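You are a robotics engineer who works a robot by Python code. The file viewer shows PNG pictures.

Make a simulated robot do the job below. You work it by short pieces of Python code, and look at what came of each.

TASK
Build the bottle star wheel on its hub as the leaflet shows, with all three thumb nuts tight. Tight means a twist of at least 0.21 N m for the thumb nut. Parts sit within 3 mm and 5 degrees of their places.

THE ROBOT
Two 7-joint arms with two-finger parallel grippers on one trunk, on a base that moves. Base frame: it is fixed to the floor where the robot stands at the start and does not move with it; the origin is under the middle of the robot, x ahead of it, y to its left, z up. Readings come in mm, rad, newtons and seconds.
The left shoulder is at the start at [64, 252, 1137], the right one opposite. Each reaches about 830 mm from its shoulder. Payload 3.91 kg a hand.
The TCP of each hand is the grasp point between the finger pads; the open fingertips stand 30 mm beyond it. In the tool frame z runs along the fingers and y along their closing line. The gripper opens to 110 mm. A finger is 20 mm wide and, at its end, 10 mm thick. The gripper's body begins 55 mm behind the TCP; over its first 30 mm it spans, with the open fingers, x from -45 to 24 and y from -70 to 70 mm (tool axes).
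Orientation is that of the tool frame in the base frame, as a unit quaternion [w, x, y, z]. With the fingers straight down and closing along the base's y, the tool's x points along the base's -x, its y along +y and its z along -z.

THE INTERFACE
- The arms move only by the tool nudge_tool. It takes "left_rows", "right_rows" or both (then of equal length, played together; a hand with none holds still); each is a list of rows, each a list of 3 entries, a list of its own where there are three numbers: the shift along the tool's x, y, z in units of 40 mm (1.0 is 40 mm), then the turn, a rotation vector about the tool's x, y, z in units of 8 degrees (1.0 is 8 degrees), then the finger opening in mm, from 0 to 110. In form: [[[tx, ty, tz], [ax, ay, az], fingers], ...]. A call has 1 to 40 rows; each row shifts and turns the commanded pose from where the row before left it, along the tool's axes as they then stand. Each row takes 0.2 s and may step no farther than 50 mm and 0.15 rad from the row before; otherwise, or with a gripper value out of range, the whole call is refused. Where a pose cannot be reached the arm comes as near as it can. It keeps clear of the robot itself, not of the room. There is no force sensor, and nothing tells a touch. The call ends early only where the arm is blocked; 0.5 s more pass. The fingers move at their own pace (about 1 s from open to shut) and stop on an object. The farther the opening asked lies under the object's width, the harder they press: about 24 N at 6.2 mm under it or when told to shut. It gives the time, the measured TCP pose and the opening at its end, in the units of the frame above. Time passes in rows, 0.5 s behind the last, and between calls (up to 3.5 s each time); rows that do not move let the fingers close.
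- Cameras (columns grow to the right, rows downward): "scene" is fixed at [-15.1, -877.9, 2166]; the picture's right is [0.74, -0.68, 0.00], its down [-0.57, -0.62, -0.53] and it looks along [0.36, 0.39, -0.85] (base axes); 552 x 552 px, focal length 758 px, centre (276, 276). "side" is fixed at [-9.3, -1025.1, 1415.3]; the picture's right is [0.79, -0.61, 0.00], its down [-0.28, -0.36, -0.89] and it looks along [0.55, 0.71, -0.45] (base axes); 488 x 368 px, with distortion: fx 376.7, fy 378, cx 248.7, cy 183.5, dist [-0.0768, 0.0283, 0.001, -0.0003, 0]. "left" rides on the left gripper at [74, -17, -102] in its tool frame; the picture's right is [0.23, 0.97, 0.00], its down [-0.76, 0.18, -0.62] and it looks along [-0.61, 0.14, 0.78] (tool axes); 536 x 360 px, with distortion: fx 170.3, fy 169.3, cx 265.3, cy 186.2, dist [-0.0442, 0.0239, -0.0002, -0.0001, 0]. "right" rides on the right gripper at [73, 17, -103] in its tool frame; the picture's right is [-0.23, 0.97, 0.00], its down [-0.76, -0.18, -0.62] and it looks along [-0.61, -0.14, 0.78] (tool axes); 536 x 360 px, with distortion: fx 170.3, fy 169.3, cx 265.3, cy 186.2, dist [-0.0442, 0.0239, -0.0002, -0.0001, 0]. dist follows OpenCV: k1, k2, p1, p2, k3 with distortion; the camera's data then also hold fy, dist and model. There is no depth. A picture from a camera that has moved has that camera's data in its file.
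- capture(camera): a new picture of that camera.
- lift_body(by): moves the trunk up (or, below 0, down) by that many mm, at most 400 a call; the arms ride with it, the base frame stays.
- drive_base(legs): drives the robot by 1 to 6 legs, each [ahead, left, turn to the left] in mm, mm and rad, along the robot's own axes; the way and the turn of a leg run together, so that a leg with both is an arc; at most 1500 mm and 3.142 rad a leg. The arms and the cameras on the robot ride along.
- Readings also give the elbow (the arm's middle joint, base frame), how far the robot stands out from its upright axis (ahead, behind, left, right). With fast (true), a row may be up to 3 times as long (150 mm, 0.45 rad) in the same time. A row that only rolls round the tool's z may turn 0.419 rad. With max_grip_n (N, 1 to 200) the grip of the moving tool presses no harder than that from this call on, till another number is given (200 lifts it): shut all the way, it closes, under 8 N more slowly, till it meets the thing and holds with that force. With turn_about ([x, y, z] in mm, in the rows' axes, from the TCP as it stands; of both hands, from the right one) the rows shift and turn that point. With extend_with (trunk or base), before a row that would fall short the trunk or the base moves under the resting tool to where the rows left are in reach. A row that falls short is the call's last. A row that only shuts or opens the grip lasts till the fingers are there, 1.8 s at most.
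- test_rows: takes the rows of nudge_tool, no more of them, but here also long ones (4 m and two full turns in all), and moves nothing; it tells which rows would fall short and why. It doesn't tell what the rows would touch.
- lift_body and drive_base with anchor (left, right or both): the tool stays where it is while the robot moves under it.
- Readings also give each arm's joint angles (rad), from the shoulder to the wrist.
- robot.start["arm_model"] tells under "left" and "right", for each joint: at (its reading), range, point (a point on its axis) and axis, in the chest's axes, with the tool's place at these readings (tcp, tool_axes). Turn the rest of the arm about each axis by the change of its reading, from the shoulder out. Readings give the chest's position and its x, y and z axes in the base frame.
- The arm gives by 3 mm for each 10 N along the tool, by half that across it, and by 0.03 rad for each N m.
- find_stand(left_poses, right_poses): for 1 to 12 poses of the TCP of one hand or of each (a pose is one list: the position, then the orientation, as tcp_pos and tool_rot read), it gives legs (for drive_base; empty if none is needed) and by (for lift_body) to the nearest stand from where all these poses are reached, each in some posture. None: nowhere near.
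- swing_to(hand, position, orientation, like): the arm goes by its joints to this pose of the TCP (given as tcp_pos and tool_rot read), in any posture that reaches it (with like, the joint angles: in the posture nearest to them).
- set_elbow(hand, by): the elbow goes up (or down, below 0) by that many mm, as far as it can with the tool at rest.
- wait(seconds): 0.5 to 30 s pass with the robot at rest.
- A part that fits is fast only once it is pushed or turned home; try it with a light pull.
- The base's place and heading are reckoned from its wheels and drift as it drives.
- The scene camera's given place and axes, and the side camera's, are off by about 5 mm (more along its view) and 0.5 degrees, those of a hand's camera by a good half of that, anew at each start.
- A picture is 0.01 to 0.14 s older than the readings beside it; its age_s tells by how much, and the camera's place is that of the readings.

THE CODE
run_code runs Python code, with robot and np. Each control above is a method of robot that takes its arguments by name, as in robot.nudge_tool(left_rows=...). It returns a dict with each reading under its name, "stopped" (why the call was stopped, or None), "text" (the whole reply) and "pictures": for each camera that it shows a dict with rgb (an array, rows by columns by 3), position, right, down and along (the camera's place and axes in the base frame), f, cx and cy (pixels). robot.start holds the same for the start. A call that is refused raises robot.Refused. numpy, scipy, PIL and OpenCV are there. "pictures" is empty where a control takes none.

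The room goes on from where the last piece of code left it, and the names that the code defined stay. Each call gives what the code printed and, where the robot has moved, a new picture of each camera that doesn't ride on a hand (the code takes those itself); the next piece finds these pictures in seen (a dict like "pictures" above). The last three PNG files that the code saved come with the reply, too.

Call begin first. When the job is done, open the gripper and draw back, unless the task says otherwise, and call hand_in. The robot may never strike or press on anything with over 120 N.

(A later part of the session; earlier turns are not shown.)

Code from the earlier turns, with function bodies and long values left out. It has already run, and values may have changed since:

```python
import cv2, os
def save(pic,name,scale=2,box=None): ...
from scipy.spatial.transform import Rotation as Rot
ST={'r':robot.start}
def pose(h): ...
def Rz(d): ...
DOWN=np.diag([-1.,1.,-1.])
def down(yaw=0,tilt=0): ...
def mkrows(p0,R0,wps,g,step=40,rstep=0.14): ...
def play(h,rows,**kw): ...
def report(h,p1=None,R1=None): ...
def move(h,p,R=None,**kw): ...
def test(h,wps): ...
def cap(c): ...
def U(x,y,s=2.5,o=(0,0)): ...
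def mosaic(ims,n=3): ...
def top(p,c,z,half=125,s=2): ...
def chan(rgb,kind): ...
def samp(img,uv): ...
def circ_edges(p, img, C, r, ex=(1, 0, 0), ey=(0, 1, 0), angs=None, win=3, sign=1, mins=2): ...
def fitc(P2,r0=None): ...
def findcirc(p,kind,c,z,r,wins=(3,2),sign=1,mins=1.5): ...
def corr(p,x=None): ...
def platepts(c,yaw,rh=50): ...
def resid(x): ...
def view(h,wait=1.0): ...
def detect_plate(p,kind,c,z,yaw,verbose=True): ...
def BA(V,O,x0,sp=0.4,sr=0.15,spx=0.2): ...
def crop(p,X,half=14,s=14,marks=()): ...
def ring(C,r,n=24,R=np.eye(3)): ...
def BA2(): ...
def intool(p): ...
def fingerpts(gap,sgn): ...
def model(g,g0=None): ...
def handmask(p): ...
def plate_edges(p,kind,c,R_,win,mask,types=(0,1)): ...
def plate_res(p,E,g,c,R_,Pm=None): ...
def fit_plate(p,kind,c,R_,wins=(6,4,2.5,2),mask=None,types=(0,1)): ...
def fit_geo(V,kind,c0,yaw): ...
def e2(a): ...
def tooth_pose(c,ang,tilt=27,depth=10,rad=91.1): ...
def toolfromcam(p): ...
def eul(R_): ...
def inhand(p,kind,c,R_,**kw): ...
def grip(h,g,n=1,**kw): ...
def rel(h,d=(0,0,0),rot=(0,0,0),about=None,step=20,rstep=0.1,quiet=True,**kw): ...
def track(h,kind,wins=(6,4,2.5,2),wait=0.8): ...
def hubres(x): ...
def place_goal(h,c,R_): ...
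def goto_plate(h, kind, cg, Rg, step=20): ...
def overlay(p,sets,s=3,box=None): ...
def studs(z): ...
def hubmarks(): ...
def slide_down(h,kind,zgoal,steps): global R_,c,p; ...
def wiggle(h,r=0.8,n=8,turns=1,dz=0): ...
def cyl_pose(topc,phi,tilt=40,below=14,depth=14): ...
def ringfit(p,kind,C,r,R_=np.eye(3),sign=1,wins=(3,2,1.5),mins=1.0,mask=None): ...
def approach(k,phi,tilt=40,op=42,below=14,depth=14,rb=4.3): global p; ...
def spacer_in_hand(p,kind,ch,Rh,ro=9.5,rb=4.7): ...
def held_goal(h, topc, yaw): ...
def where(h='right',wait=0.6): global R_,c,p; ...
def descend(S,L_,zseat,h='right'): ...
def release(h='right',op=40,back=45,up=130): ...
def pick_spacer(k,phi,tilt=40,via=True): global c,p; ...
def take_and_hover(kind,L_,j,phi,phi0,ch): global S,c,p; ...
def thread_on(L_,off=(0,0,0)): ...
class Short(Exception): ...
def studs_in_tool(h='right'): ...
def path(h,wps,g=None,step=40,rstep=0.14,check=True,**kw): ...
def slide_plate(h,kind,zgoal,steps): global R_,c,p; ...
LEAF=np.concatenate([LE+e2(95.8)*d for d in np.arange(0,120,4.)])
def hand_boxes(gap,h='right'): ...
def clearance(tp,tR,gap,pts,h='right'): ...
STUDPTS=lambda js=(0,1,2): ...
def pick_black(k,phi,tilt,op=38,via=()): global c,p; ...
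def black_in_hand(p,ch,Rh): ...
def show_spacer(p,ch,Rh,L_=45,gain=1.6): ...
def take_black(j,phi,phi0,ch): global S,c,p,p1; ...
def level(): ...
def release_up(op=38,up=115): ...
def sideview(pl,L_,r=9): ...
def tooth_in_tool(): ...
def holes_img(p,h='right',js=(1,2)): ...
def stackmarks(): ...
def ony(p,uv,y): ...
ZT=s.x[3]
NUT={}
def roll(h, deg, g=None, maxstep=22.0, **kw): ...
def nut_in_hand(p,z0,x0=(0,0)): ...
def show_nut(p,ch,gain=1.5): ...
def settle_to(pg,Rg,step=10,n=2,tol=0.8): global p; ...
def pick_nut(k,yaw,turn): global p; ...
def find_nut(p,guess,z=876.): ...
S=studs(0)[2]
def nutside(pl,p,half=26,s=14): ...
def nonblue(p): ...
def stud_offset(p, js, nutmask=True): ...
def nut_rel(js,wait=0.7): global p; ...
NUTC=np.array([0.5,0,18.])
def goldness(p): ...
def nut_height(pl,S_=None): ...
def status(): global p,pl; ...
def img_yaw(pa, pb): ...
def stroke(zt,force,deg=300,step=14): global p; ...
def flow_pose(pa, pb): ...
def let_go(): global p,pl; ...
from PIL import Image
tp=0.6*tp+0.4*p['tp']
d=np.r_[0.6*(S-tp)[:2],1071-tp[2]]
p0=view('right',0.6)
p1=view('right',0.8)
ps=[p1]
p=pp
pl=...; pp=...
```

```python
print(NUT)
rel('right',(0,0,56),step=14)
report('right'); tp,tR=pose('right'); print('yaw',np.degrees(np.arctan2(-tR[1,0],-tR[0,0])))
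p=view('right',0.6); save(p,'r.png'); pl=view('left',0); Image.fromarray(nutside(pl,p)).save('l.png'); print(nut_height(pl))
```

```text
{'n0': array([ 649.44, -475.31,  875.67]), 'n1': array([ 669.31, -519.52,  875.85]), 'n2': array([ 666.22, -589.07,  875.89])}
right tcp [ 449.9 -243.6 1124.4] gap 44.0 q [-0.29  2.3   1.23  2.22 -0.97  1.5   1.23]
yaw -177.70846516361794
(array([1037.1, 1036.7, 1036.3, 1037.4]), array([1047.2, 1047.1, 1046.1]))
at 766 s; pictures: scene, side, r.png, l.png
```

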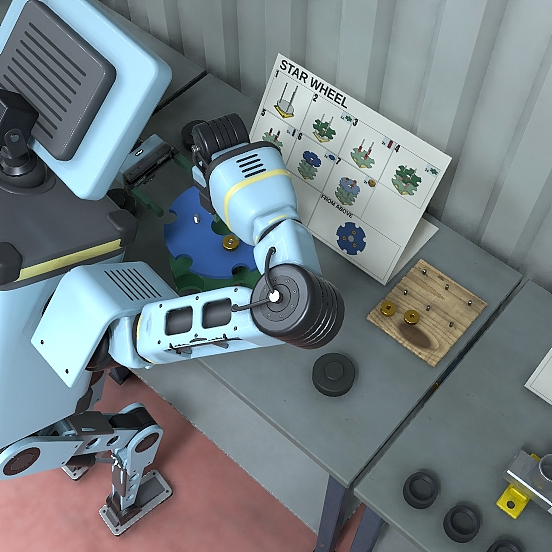

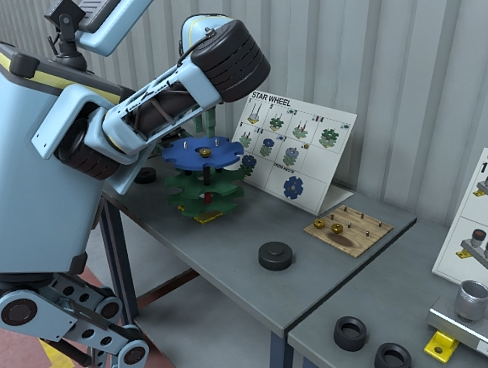

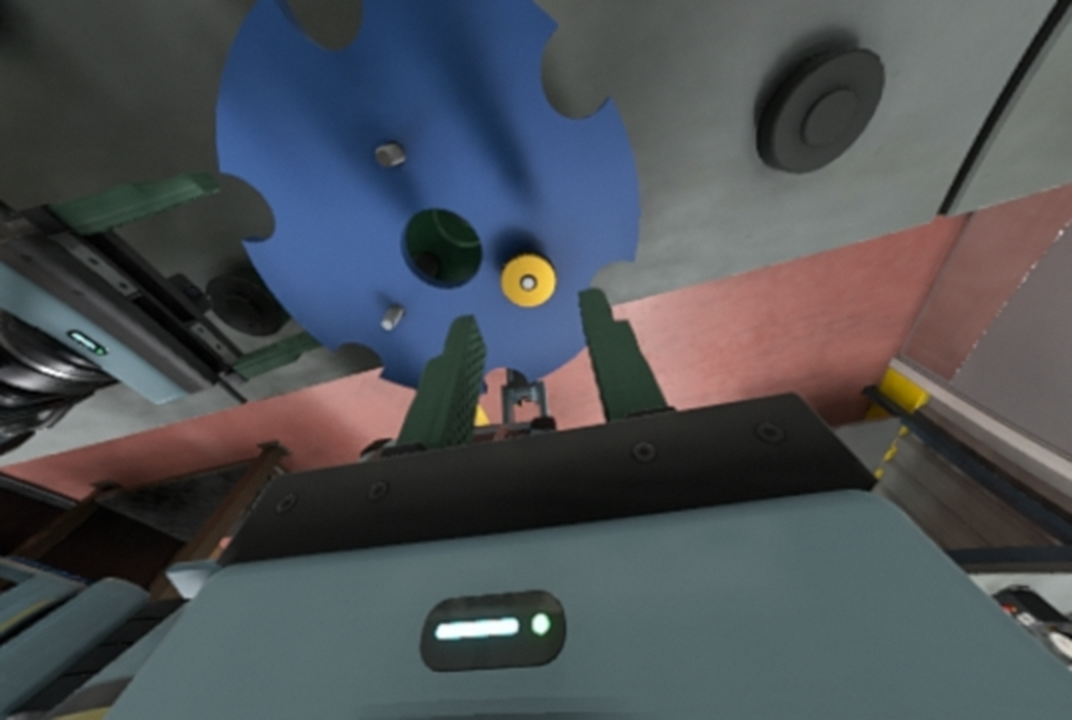

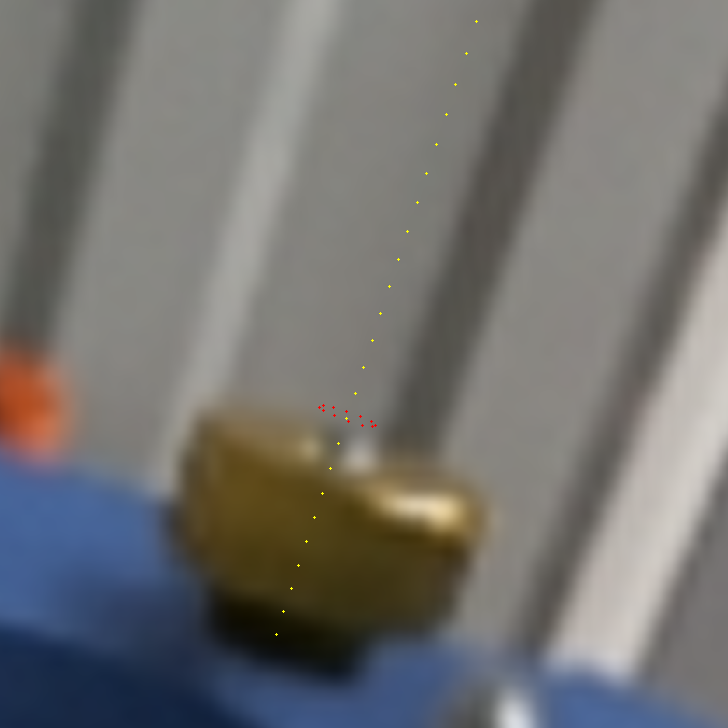

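```python
for k in ('n1','n0'):
    for yaw in (270,290,300,200,110):
        print(k,yaw,[np.round(clearance(np.r_[NUT[k][:2],z],down(yaw,0),44,LEAF).min(),1) for z in (894,940,1000)])
wps=[((520,-380,1125),down(235,0)),((600,-510,1040),down(285,0)),((669.3,-519.5,950),down(290,0))]
P0,R0=pose('right')
for (a,Ra) in wps: print(np.round(clearance(np.array(a),Ra,44,LEAF).min()))
test('right',wps)
```

```text
n1 270 [np.float64(44.7), np.float64(67.3), np.float64(93.4)]
n1 290 [np.float64(53.2), np.float64(66.8), np.float64(86.7)]
n1 300 [np.float64(49.9), np.float64(66.4), np.float64(85.0)]
n1 200 [np.float64(58.2), np.float64(63.1), np.float64(79.4)]
n1 110 [np.float64(53.2), np.float64(66.8), np.float64(86.7)]
n0 270 [np.float64(34.8), np.float64(47.1), np.float64(71.3)]
n0 290 [np.float64(27.2), np.float64(43.4), np.float64(70.5)]
n0 300 [np.float64(26.0), np.float64(44.0), np.float64(71.5)]
n0 200 [np.float64(19.4), np.float64(39.7), np.float64(68.4)]
n0 110 [np.float64(27.2), np.float64(43.4), np.float64(70.5)]
230.0
142.0
70.0
every row is in reach
at 766 s; pictures: scene, side
```

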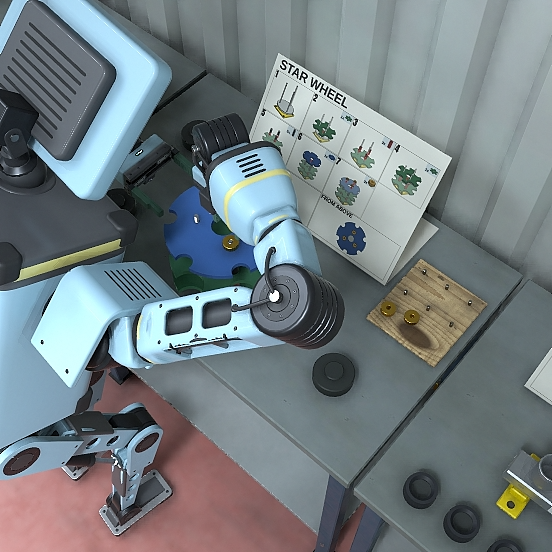

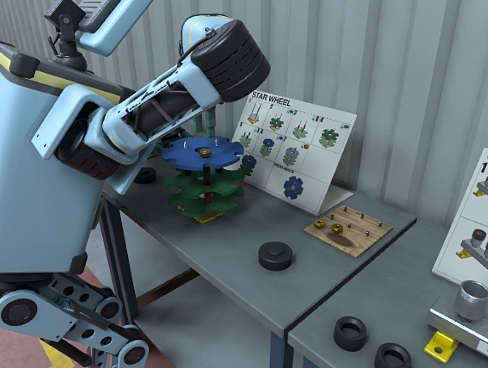

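```python
path('right',wps,g=46)
p=view('right',1.0); save(p,'r.png')
print(find_nut(p,NUT['n1']),find_nut(p,NUT['n0']),toolfromcam(p)[0])
q=corr(p)
Image.fromarray(crop(q,(NUT['n1']+NUT['n0'])/2,half=50,s=8,marks=[(ring(NUT['n1'],15,36),(255,0,0)),(ring(NUT['n0'],15,36),(255,0,0)),(ring(NUT['n1'],4,12),(255,0,0)),(ring(NUT['n0'],4,12),(255,0,0))])).save('n.png')
```

```text
right tcp [ 670.8 -519.5  950.7] gap 45.5 q [-0.84  2.16  1.15  1.27 -1.36  1.42 -1.68] err [1.5 0.  0.7] rot [0.32 0.06 0.2 ]
(array([ 669.98, -517.52,  876.  ]), 0.96) (array([ 650.77, -475.31,  876.  ]), 0.95) [ 671.29 -520.02  951.16]
at 771 s; pictures: scene, side, r.png, n.png
```

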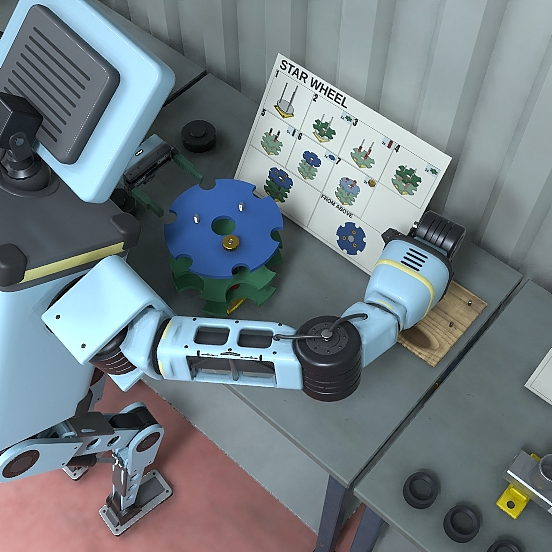

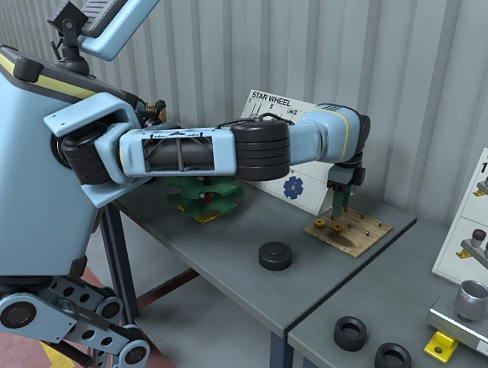

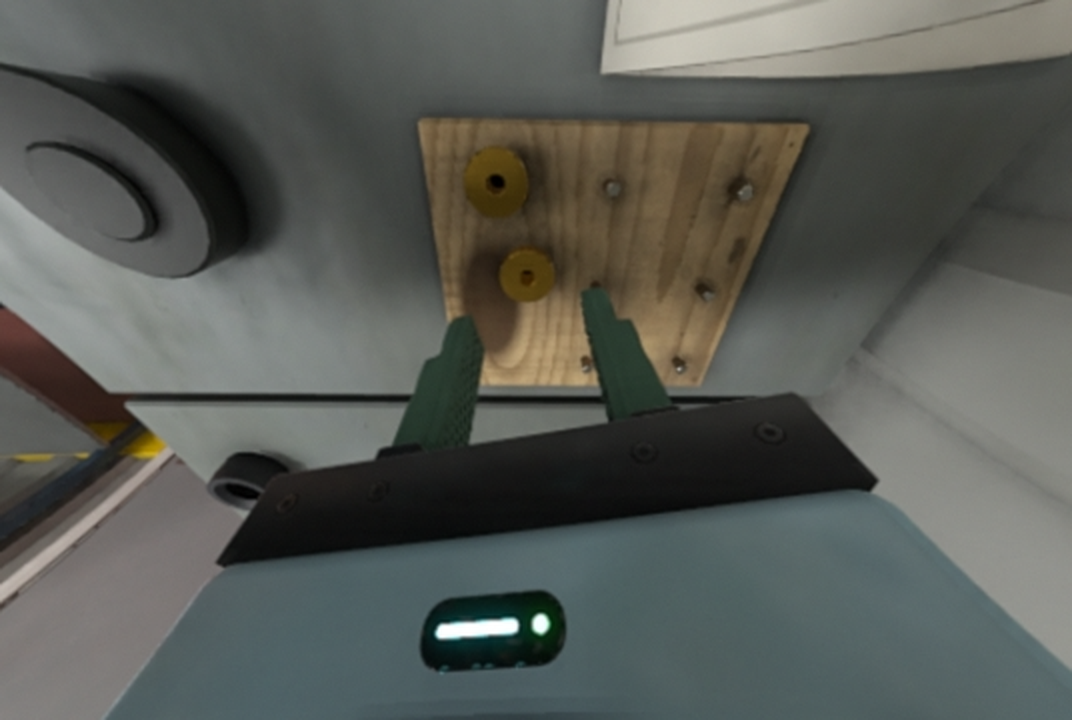

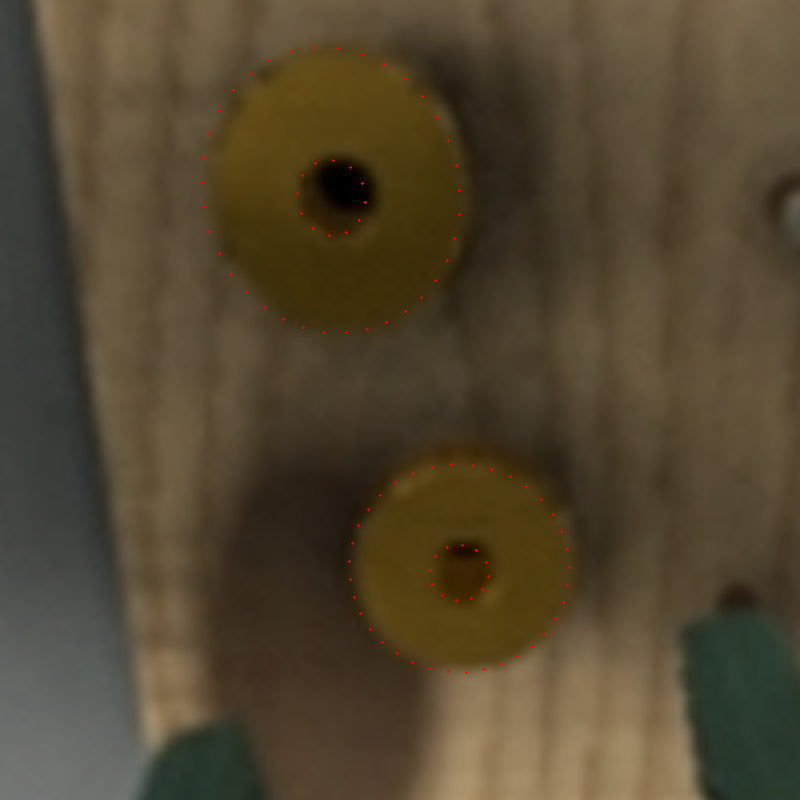

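```python
NUT['n1'][:2]=[669.8,-519.1]; NUT['n0'][:2]=[650.4,-475.2]
grip('right',43)
settle_to(np.r_[NUT['n1'][:2],915],down(290,0),n=1); 
a=show_nut(p,(np.array(NUT['n1'])-toolfromcam(p)[0])@toolfromcam(p)[1]); print(find_nut(p,NUT['n1']))
settle_to(np.r_[NUT['n1'][:2],894.3],down(290,0),step=5); print(find_nut(p,NUT['n1']))
Image.fromarray(mosaic([a,show_nut(p,[0,0,18.])],2)).save('n.png'); save(p,'r.png')
```

```text
gap 42.8
at [ 669.49 -519.23  914.88] goal [ 669.8 -519.1  915. ]
(array([ 670.13, -516.77,  876.  ]), 0.95)
at [ 669.37 -518.79  894.4 ] goal [ 669.8 -519.1  894.3]
(array([ 669.13, -516.1 ,  876.  ]), 0.95)
at 775 s; pictures: scene, side, n.png, r.png
```

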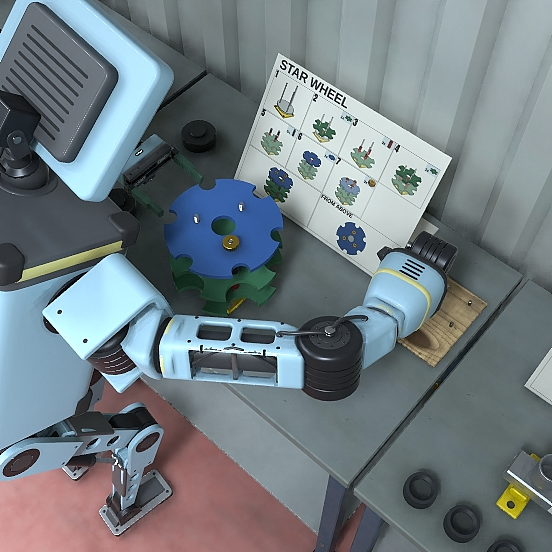

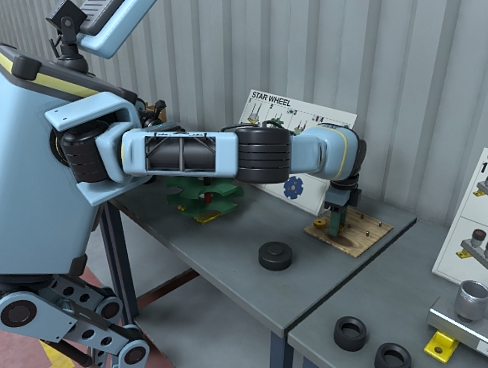

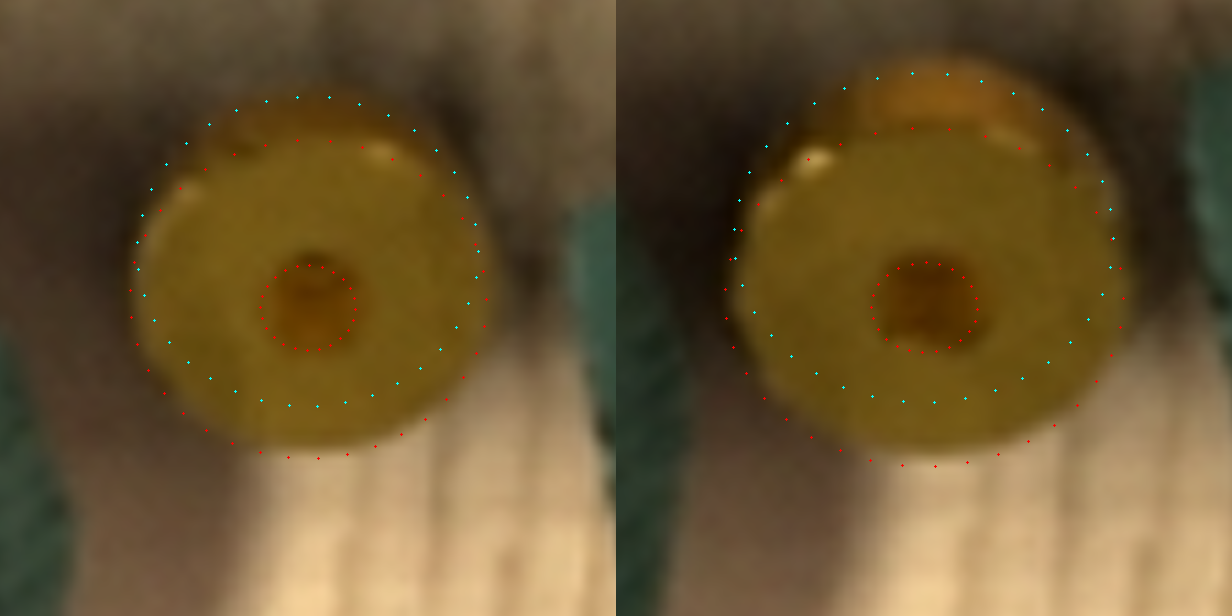

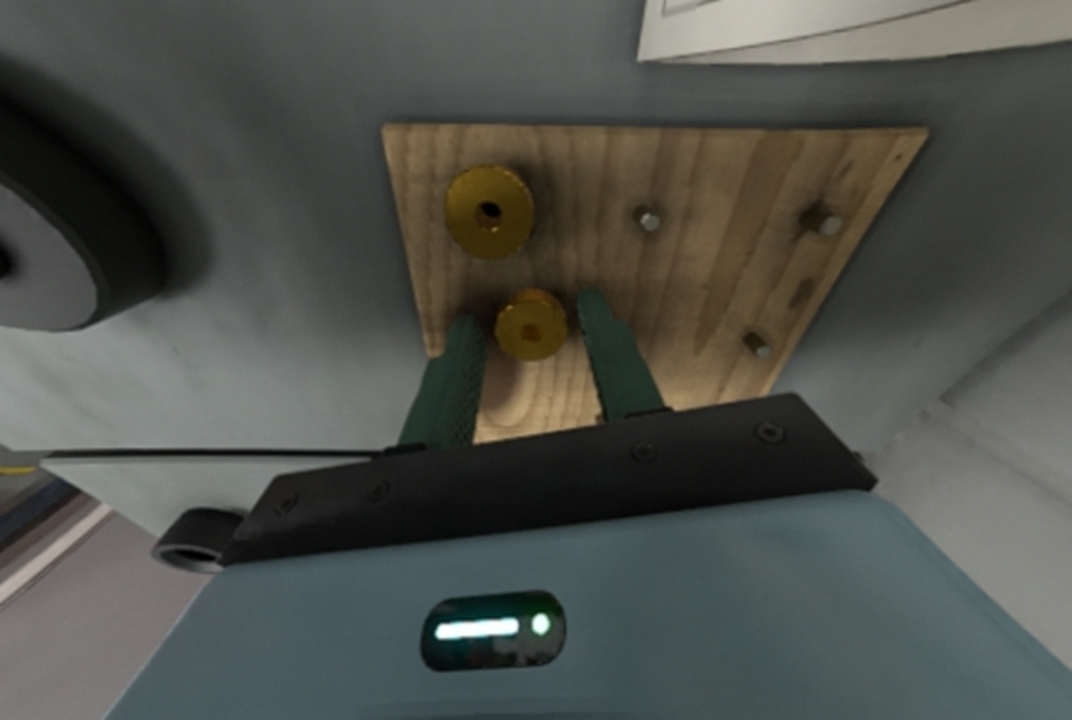

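```python
grip('right',33); grip('right',0,max_grip_n=200); p=view('right',0.5); a=show_nut(p,[0,0,18.])
assert 26<p['gap']<31.5
rel('right',(0,0,40),step=10); p=view('right',0.6); print(p['gap'])
Image.fromarray(mosaic([a,show_nut(p,[0,0,18.])],2)).save('n.png'); save(p,'r.png')
```

```text
gap 32.7
gap 27.3
27.3
at 779 s; pictures: scene, side, n.png, r.png
```

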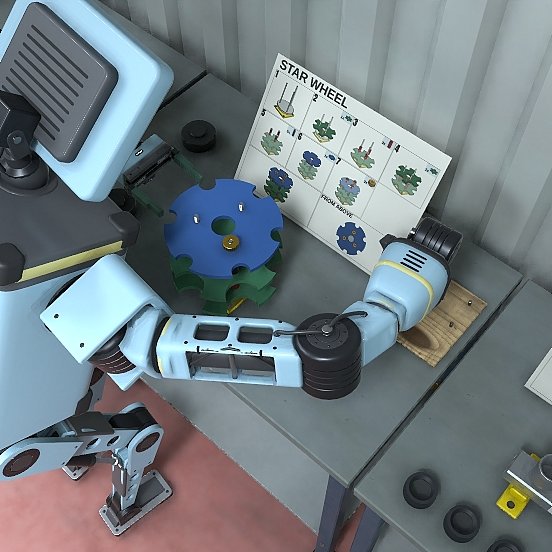

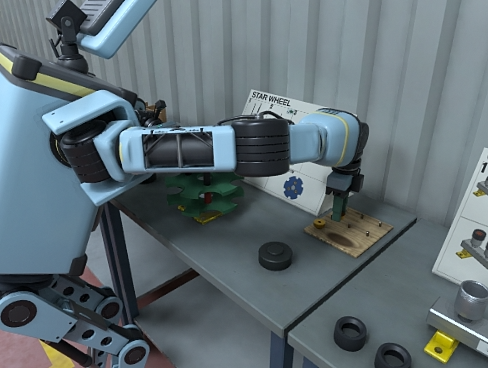

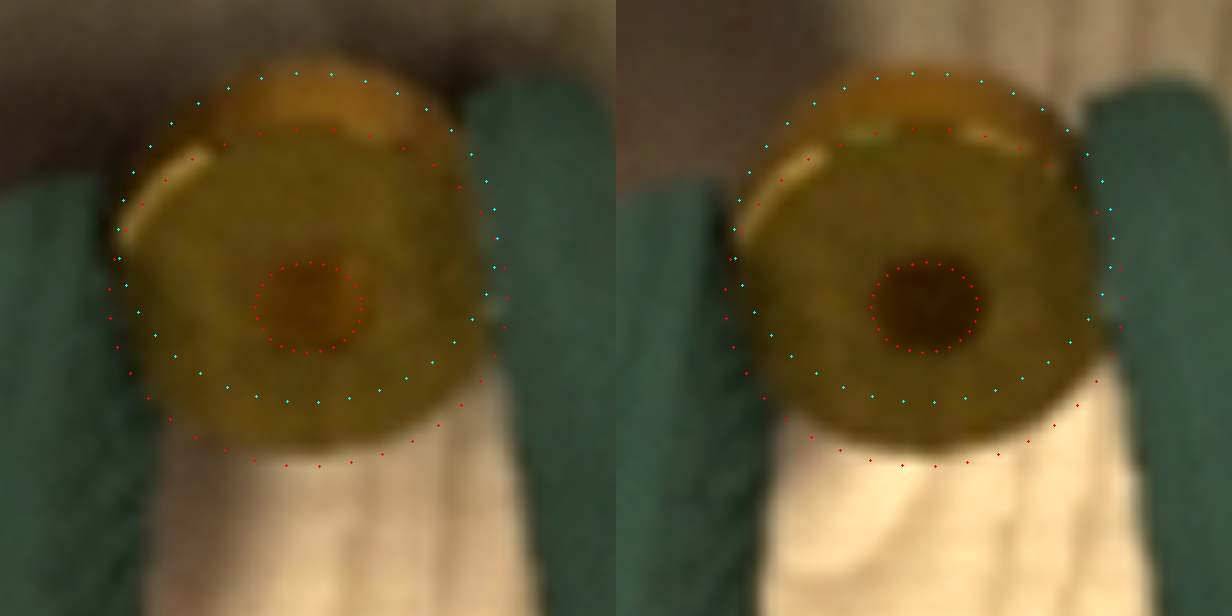

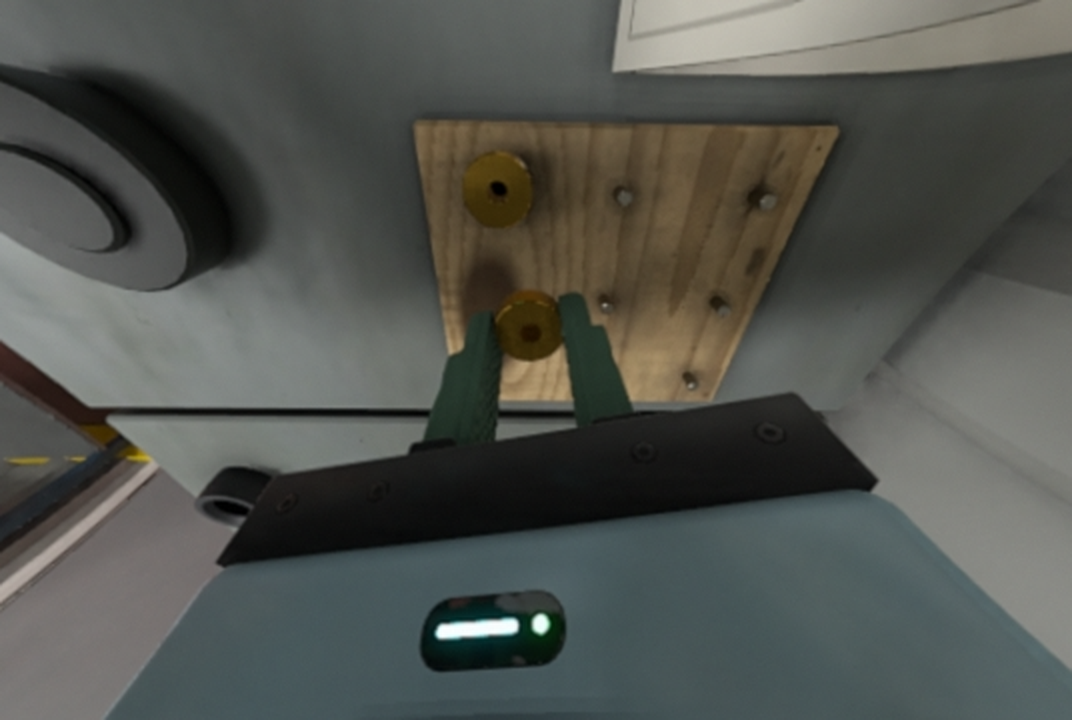

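```python
S=studs(0)[0]; print(S)
wps=[((620,-520,1010),down(290,0)),((550,-400,1125),down(300,0)),((S[0],S[1],1122),down(330,0))]
path('right',wps)
q7=ST['r']['right_joint angles'][6]; print(q7)
roll('right',np.degrees(-2.35-q7),maxstep=15); report('right')
p=view('right',0.8); save(p,'r.png'); pl=view('left',0); save(pl,'l.png'); print(toolfromcam(p)[0],p['gap'])
Image.fromarray(mosaic([show_nut(p,[0,0,18.])],1)).save('n.png')
```

```text
[ 521.1  -194.13    0.  ]
right tcp [ 521.3 -194.1 1119.8] gap 27.3 q [-0.45  2.51  1.33  1.94 -1.03  1.55 -1.38] err [ 0.2   0.03 -2.2 ] rot [-0.33  0.09 -0.02]
-1.377
right tcp [ 520.8 -193.7 1120.4] gap 27.3 q [-0.57  2.49  1.48  1.94 -1.09  1.64 -2.3 ]
[ 520.59 -194.74 1119.55] 27.3
at 784 s; pictures: scene, side, r.png, l.png, n.png
```

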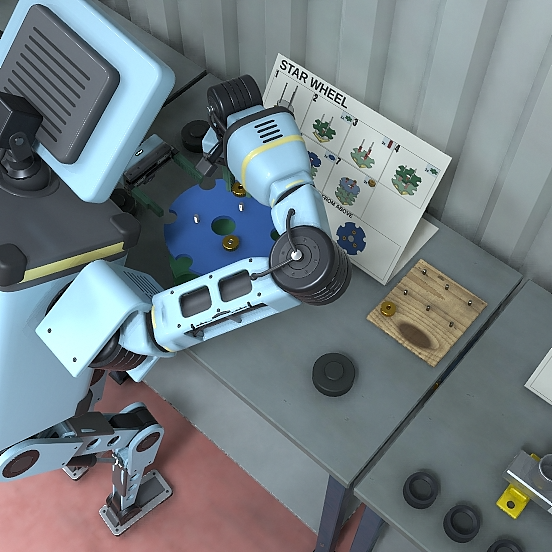

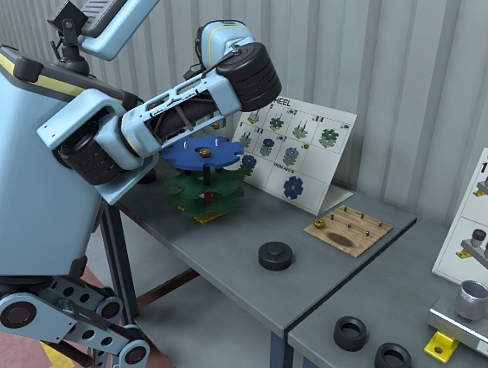

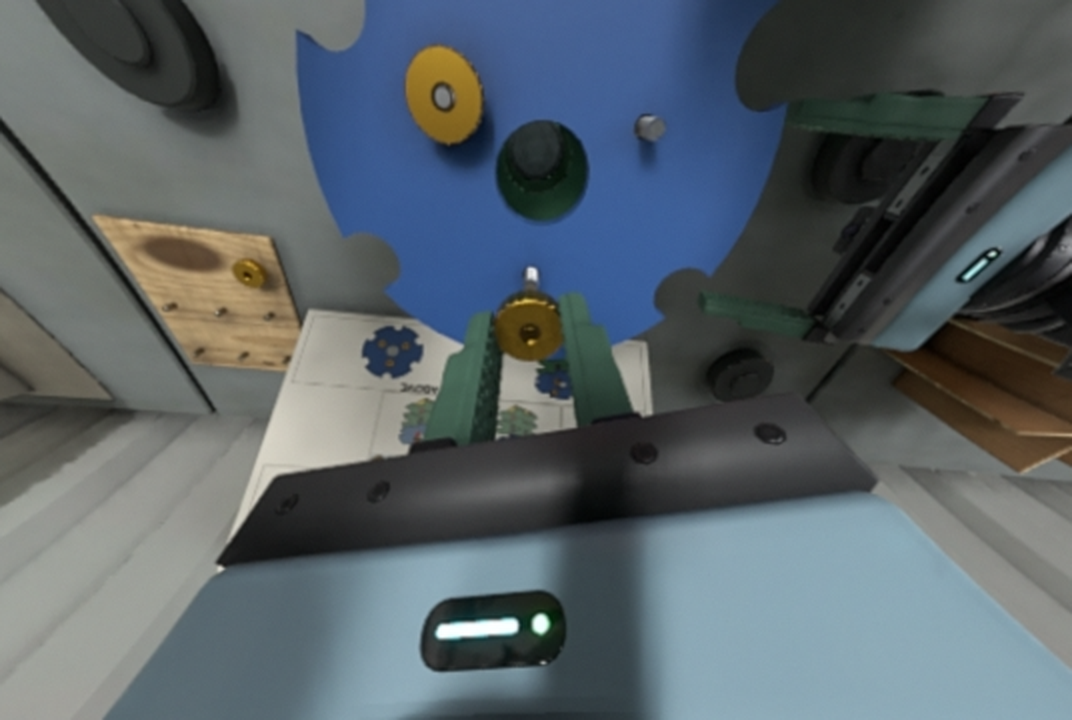

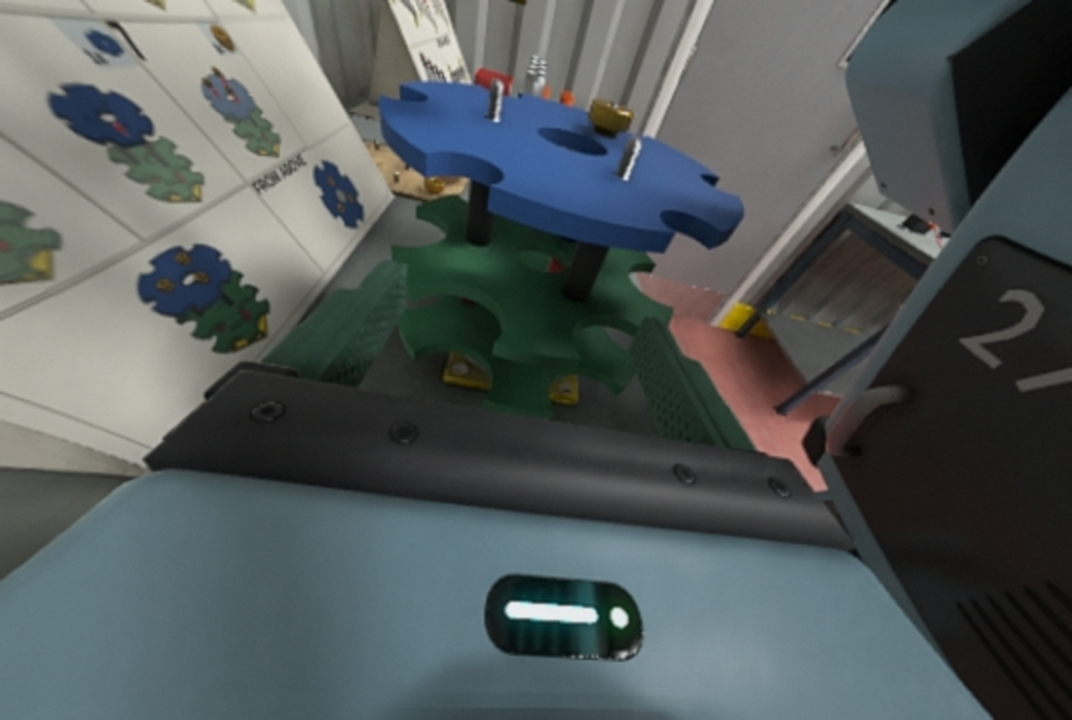

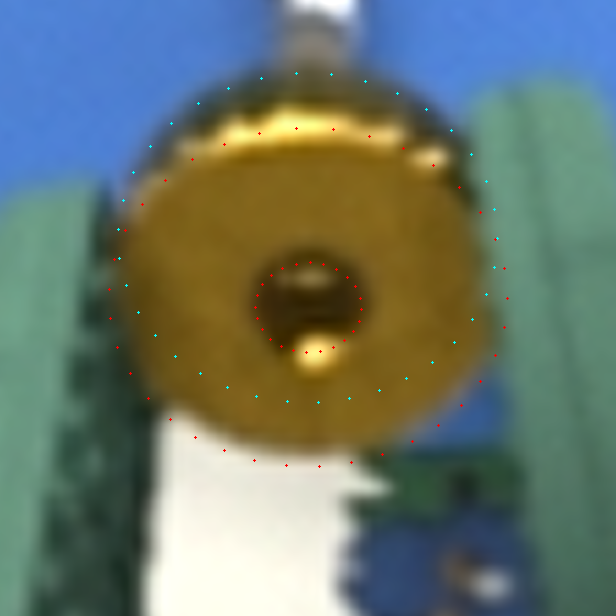

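```python
print(NUTC)
e=nut_rel((0,1))
tp,tR=toolfromcam(p)
rel('right',np.r_[-e[:2],1098-tp[2]],np.degrees(Rot.from_matrix(Rz(np.degrees(np.arctan2(-tR[1,0],-tR[0,0])))@DOWN@tR.T).as_rotvec()),step=6)
e=nut_rel((0,1)); pl=view('left',0)
Image.fromarray(nutside(pl,p,half=30,s=12)).save('l.png')
q=corr(p); Image.fromarray(crop(q,S+[0,0,1060],half=40,s=9,marks=[(ring(S+[0,0,1036.5],4,24),(255,0,0)),(ring(S+[0,0,ZT],3,24),(255,255,0))])).save('n.png')
report('right')
```

```text
[ 0.5  0.  18. ]
t 785.0 nut top [  -1.1    -1.31 1103.81] (stud shift [ 0.11  0.28 -2.16], 41) tilt [-0.14 -0.26] q7 -2.304
t 786.8 nut top [   0.25    1.35 1081.15] (stud shift [0.07 0.04 0.04], 35) tilt [-0.12 -0.19] q7 -2.293
right tcp [ 522.  -192.2 1097.8] gap 27.3 q [-0.59  2.49  1.44  1.97 -1.13  1.59 -2.29]
at 787 s; pictures: scene, side, l.png, n.png
```

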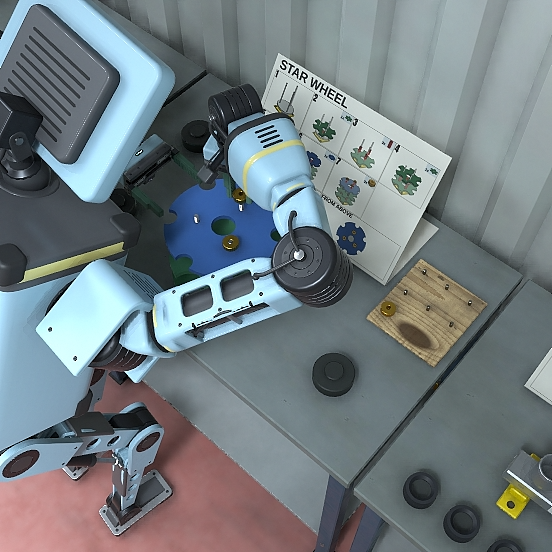

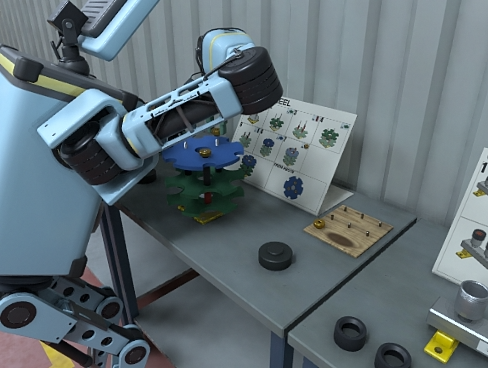

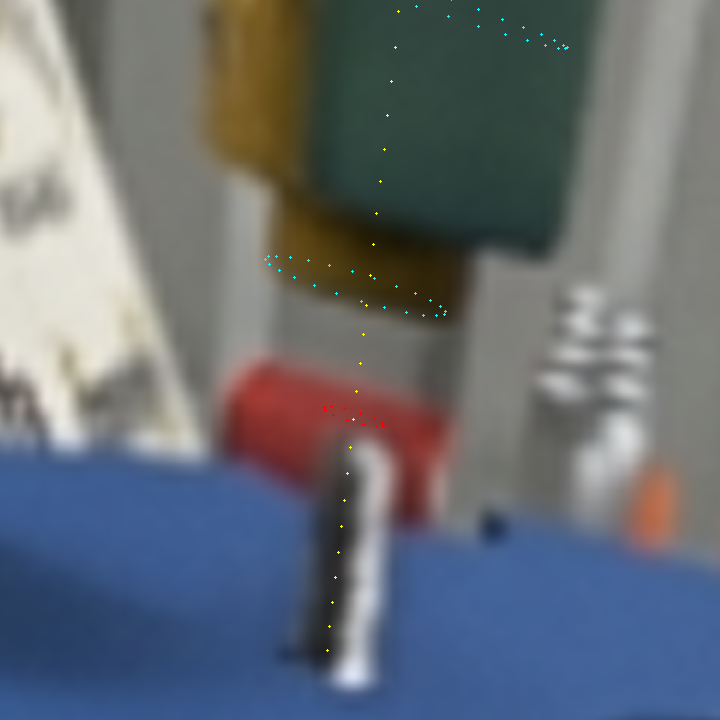

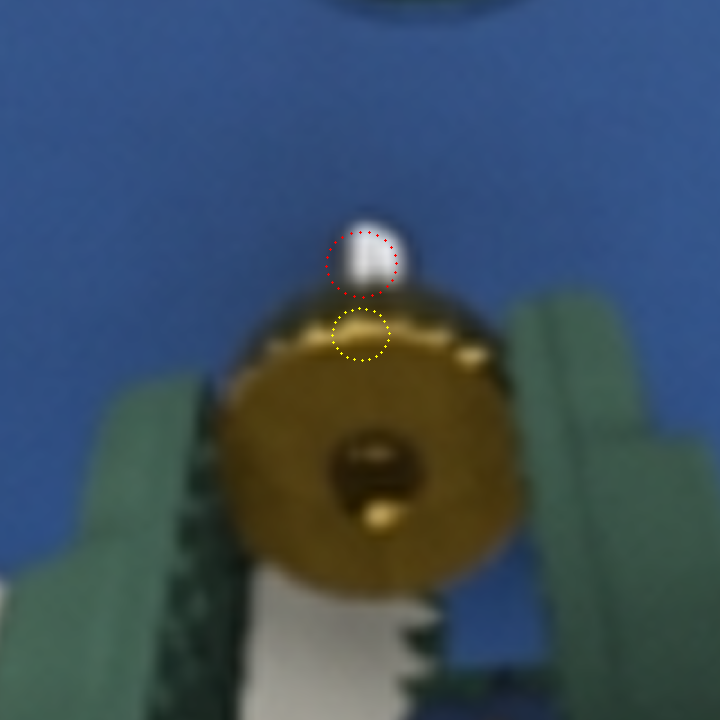

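```python
rel('right',(-0.6,-1.0,-6.5),step=3)
e=nut_rel((0,1)); pl=view('left',0); a=nutside(pl,p,half=26,s=12); print(toolfromcam(p)[0],p['tp'])
q=corr(p); b=crop(q,S+[0,0,1060],half=39,s=8,marks=[(ring(S+[0,0,1036.5],4,24),(255,0,0)),(ring(S+[0,0,ZT],3,24),(255,255,0))])
Image.fromarray(mosaic([a,b],2)).save('n.png')
```

```text
t 788.5 nut top [  -0.18    0.49 1074.  ] (stud shift [ 0.55 -0.96 -0.09], 37) tilt [-0.18 -0.21] q7 -2.285
[ 521.98 -194.31 1091.91] [ 521.1 -193.9 1093.1]
at 789 s; pictures: scene, side, n.png
```

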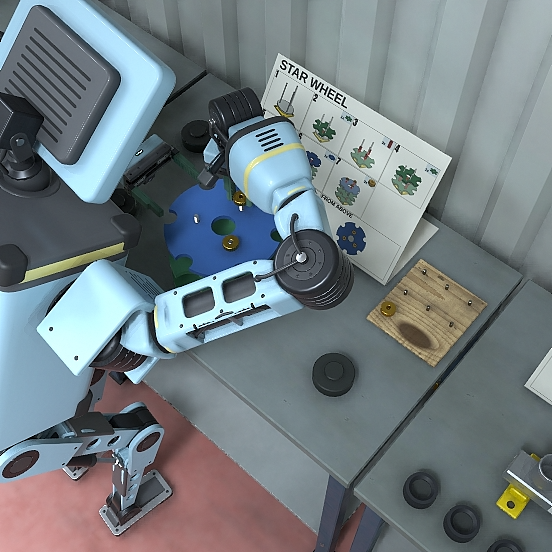

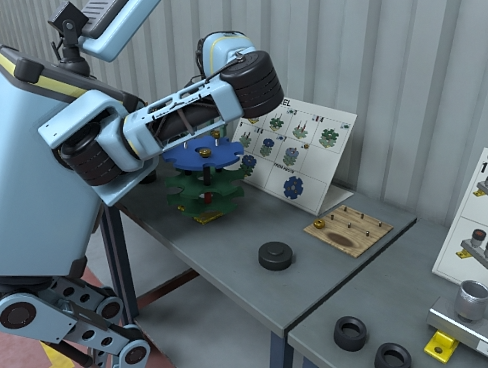

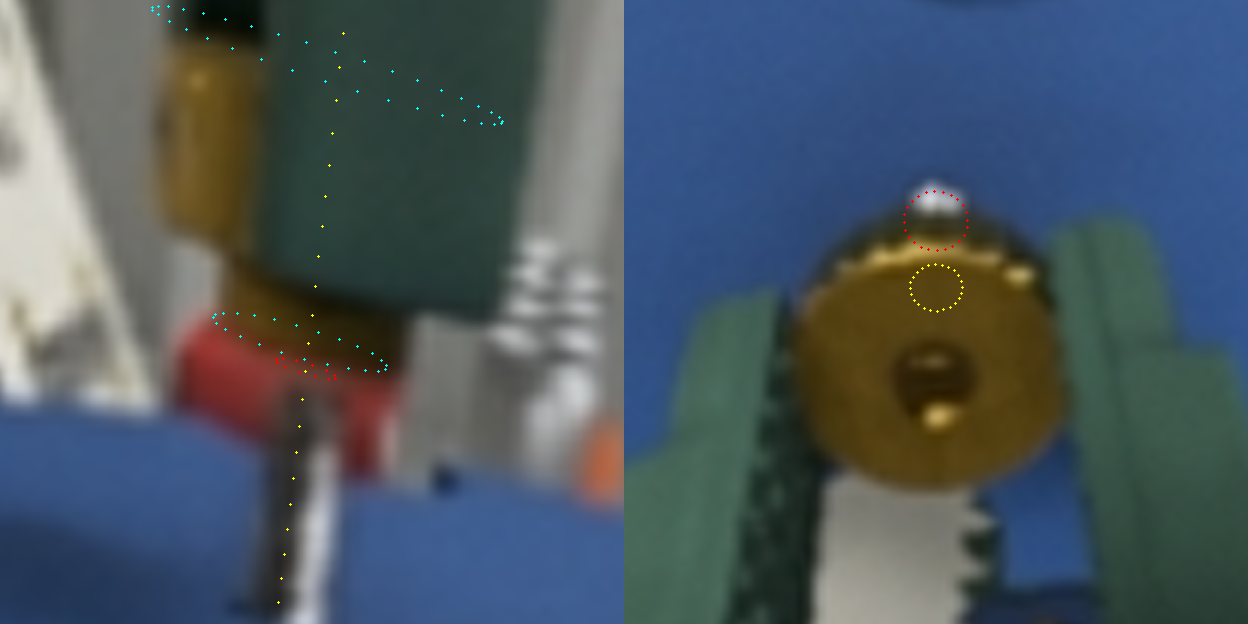

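```python
ims=[]
for dz in (-4,-4,-4):
    z0=toolfromcam(p)[0][2]
    rel('right',(0,-0.1,dz),step=2); status(); ims.append(nutside(pl,p,half=26,s=8)); ims.append(cv2.resize(show_nut(p,[0,0,18.]),(416,416)))
Image.fromarray(mosaic(ims[0::2]+ims[1::2],3)).save('n.png')
```

```text
t 790.1 tcp [ 520.6 -193.  1088.8] cam [ 521.08 -193.37 1089.18] bottom [1031.4 1030.5 1030.5 1031.4] q7 -2.283 chest z 1143.8 gap 27.3
t 791.6 tcp [ 521.7 -193.3 1084.3] cam [ 521.41 -193.57 1084.22] bottom [1031.  1030.4 1030.4 1031.4] q7 -2.281 chest z 1143.8 gap 27.3
t 793.1 tcp [ 522.  -193.4 1080.7] cam [ 521.78 -193.55 1080.34] bottom [1030.4 1031.4 1031.4 1031.4] q7 -2.278 chest z 1143.8 gap 27.3
at 793 s; pictures: scene, side, n.png
```

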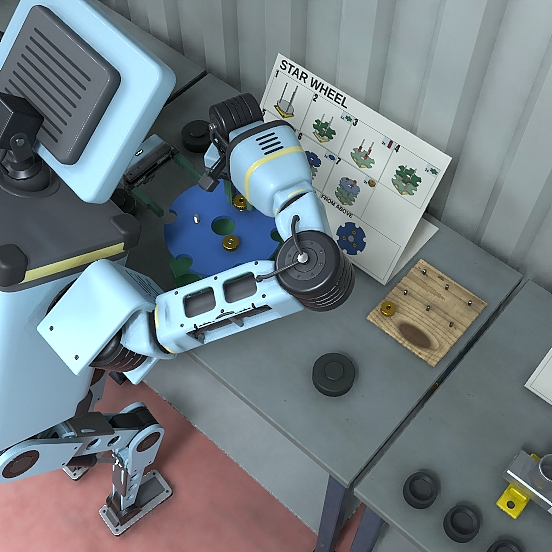

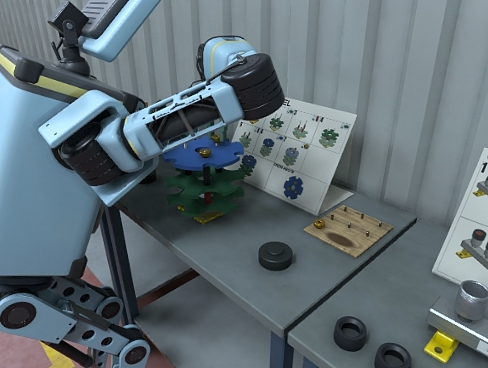

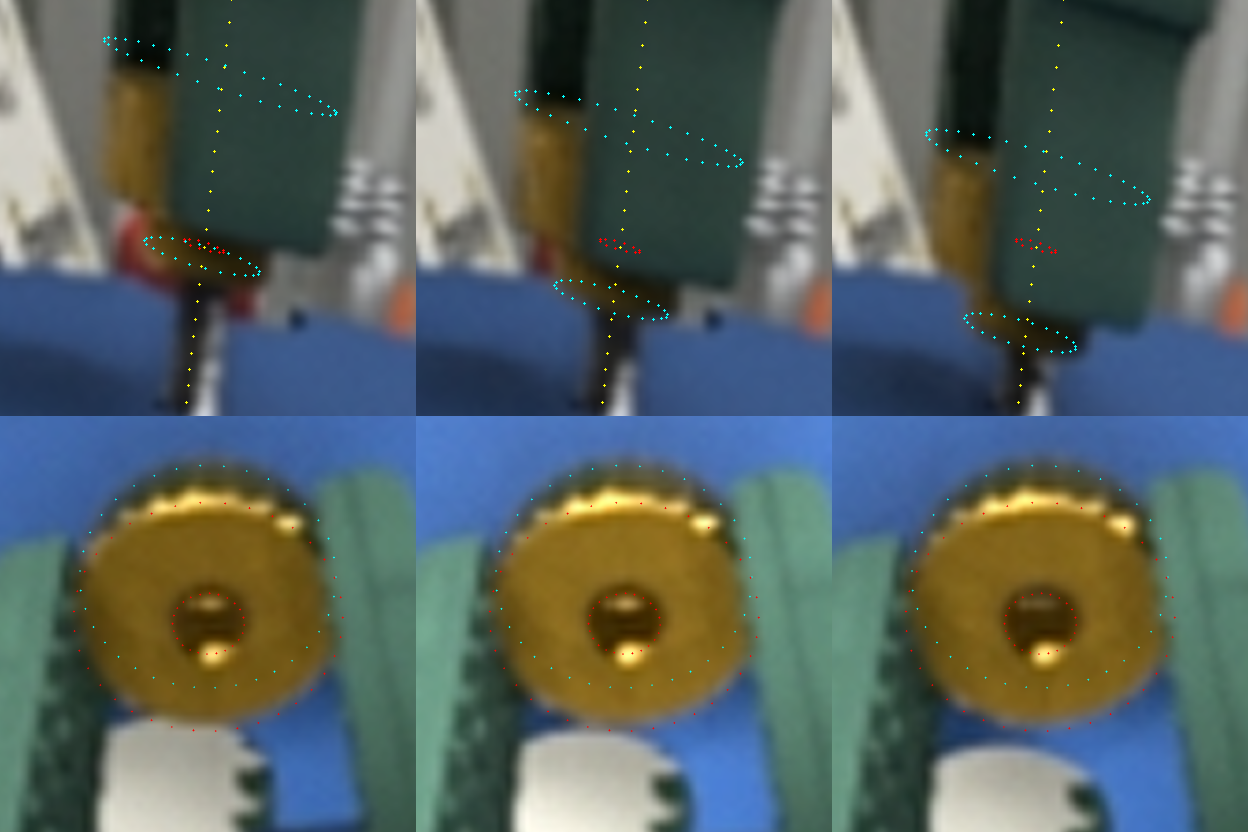

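```python
ims=[]
for dz in (-3,-2,-2):
    rel('right',(-0.1,0,dz),step=2); status(); ims.append(nutside(pl,p,half=26,s=8)); ims.append(cv2.resize(show_nut(p,[0,0,18.]),(416,416)))
Image.fromarray(mosaic(ims[0::2]+ims[1::2],3)).save('n.png'); report('right')
print(robot.test_rows(right_rows=[[[0,0,0],[0,0,290/21/8],0.]]*21)['text'])
```

```text
t 794.5 tcp [ 521.6 -192.7 1077.4] cam [ 521.64 -193.36 1077.57] bottom [1030.5 1030.6 1030.3 1031.4] q7 -2.276 chest z 1143.8 gap 27.3
t 795.8 tcp [ 520.9 -193.5 1076.4] cam [ 521.03 -193.77 1076.61] bottom [1031.4 1031.1 1031.4 1031.4] q7 -2.276 chest z 1143.8 gap 27.3
t 796.9 tcp [ 520.9 -193.5 1076.4] cam [ 520.94 -193.79 1076.58] bottom [1031.4 1031.4 1031.4 1031.4] q7 -2.276 chest z 1143.9 gap 27.3
right tcp [ 520.9 -193.5 1076.4] gap 27.3 q [-0.63  2.48  1.43  2.01 -1.17  1.56 -2.28]
every row is in reach
at 797 s; pictures: scene, side, n.png
```

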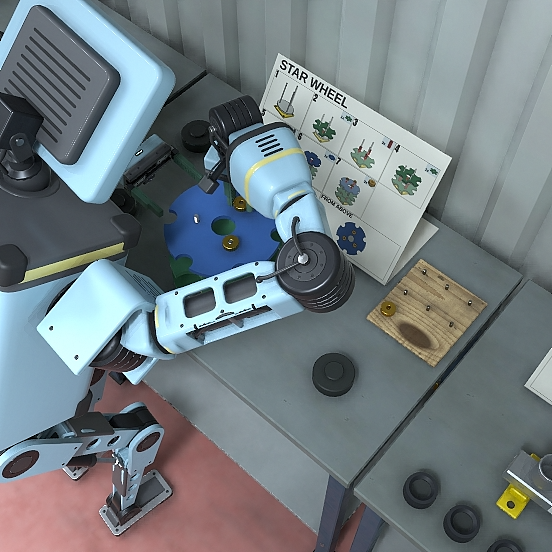

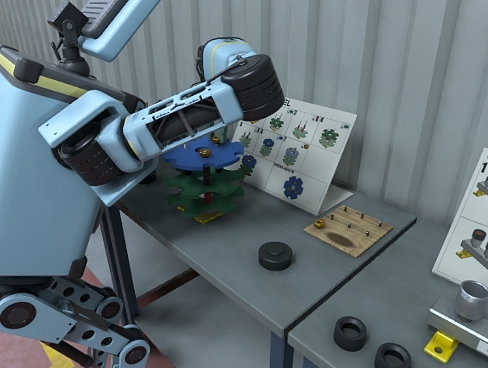

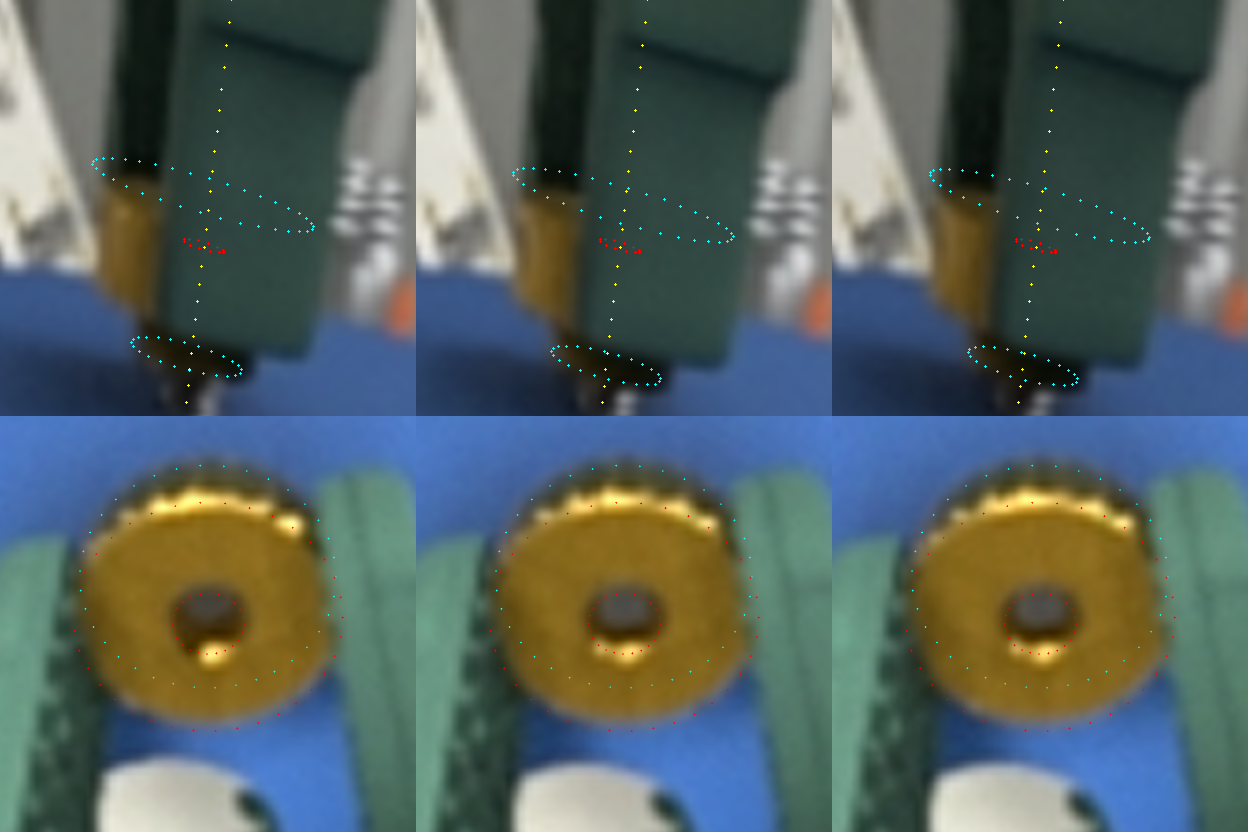

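```python
roll('right',290,maxstep=12); status(); report('right'); a=show_nut(p,[0,0,18.])
let_go()
Image.fromarray(mosaic([a,show_nut(p,[0,0,18.]),cv2.resize(nutside(pl,p),(616,616))],3)).save('n.png')
```

```text
t 802.9 tcp [ 521.  -192.8 1075.4] cam [ 520.97 -193.52 1076.25] bottom [1030.  1030.  1030.6 1030.4] q7 2.672 chest z 1146.1 gap 27.3
right tcp [ 521.  -192.8 1075.4] gap 27.3 q [-0.36  2.55  1.1   2.01 -1.02  1.33  2.67]
gap 44.0
  released: spring-back (clockwise) 0.07 deg (245 pts), q7 2.672->2.674; tcp [ 520.97 -195.37 1072.73] nut top [nan nan nan] bottom [1030.  1030.2 1031.1 1030.5]
at 805 s; pictures: scene, side, n.png
```

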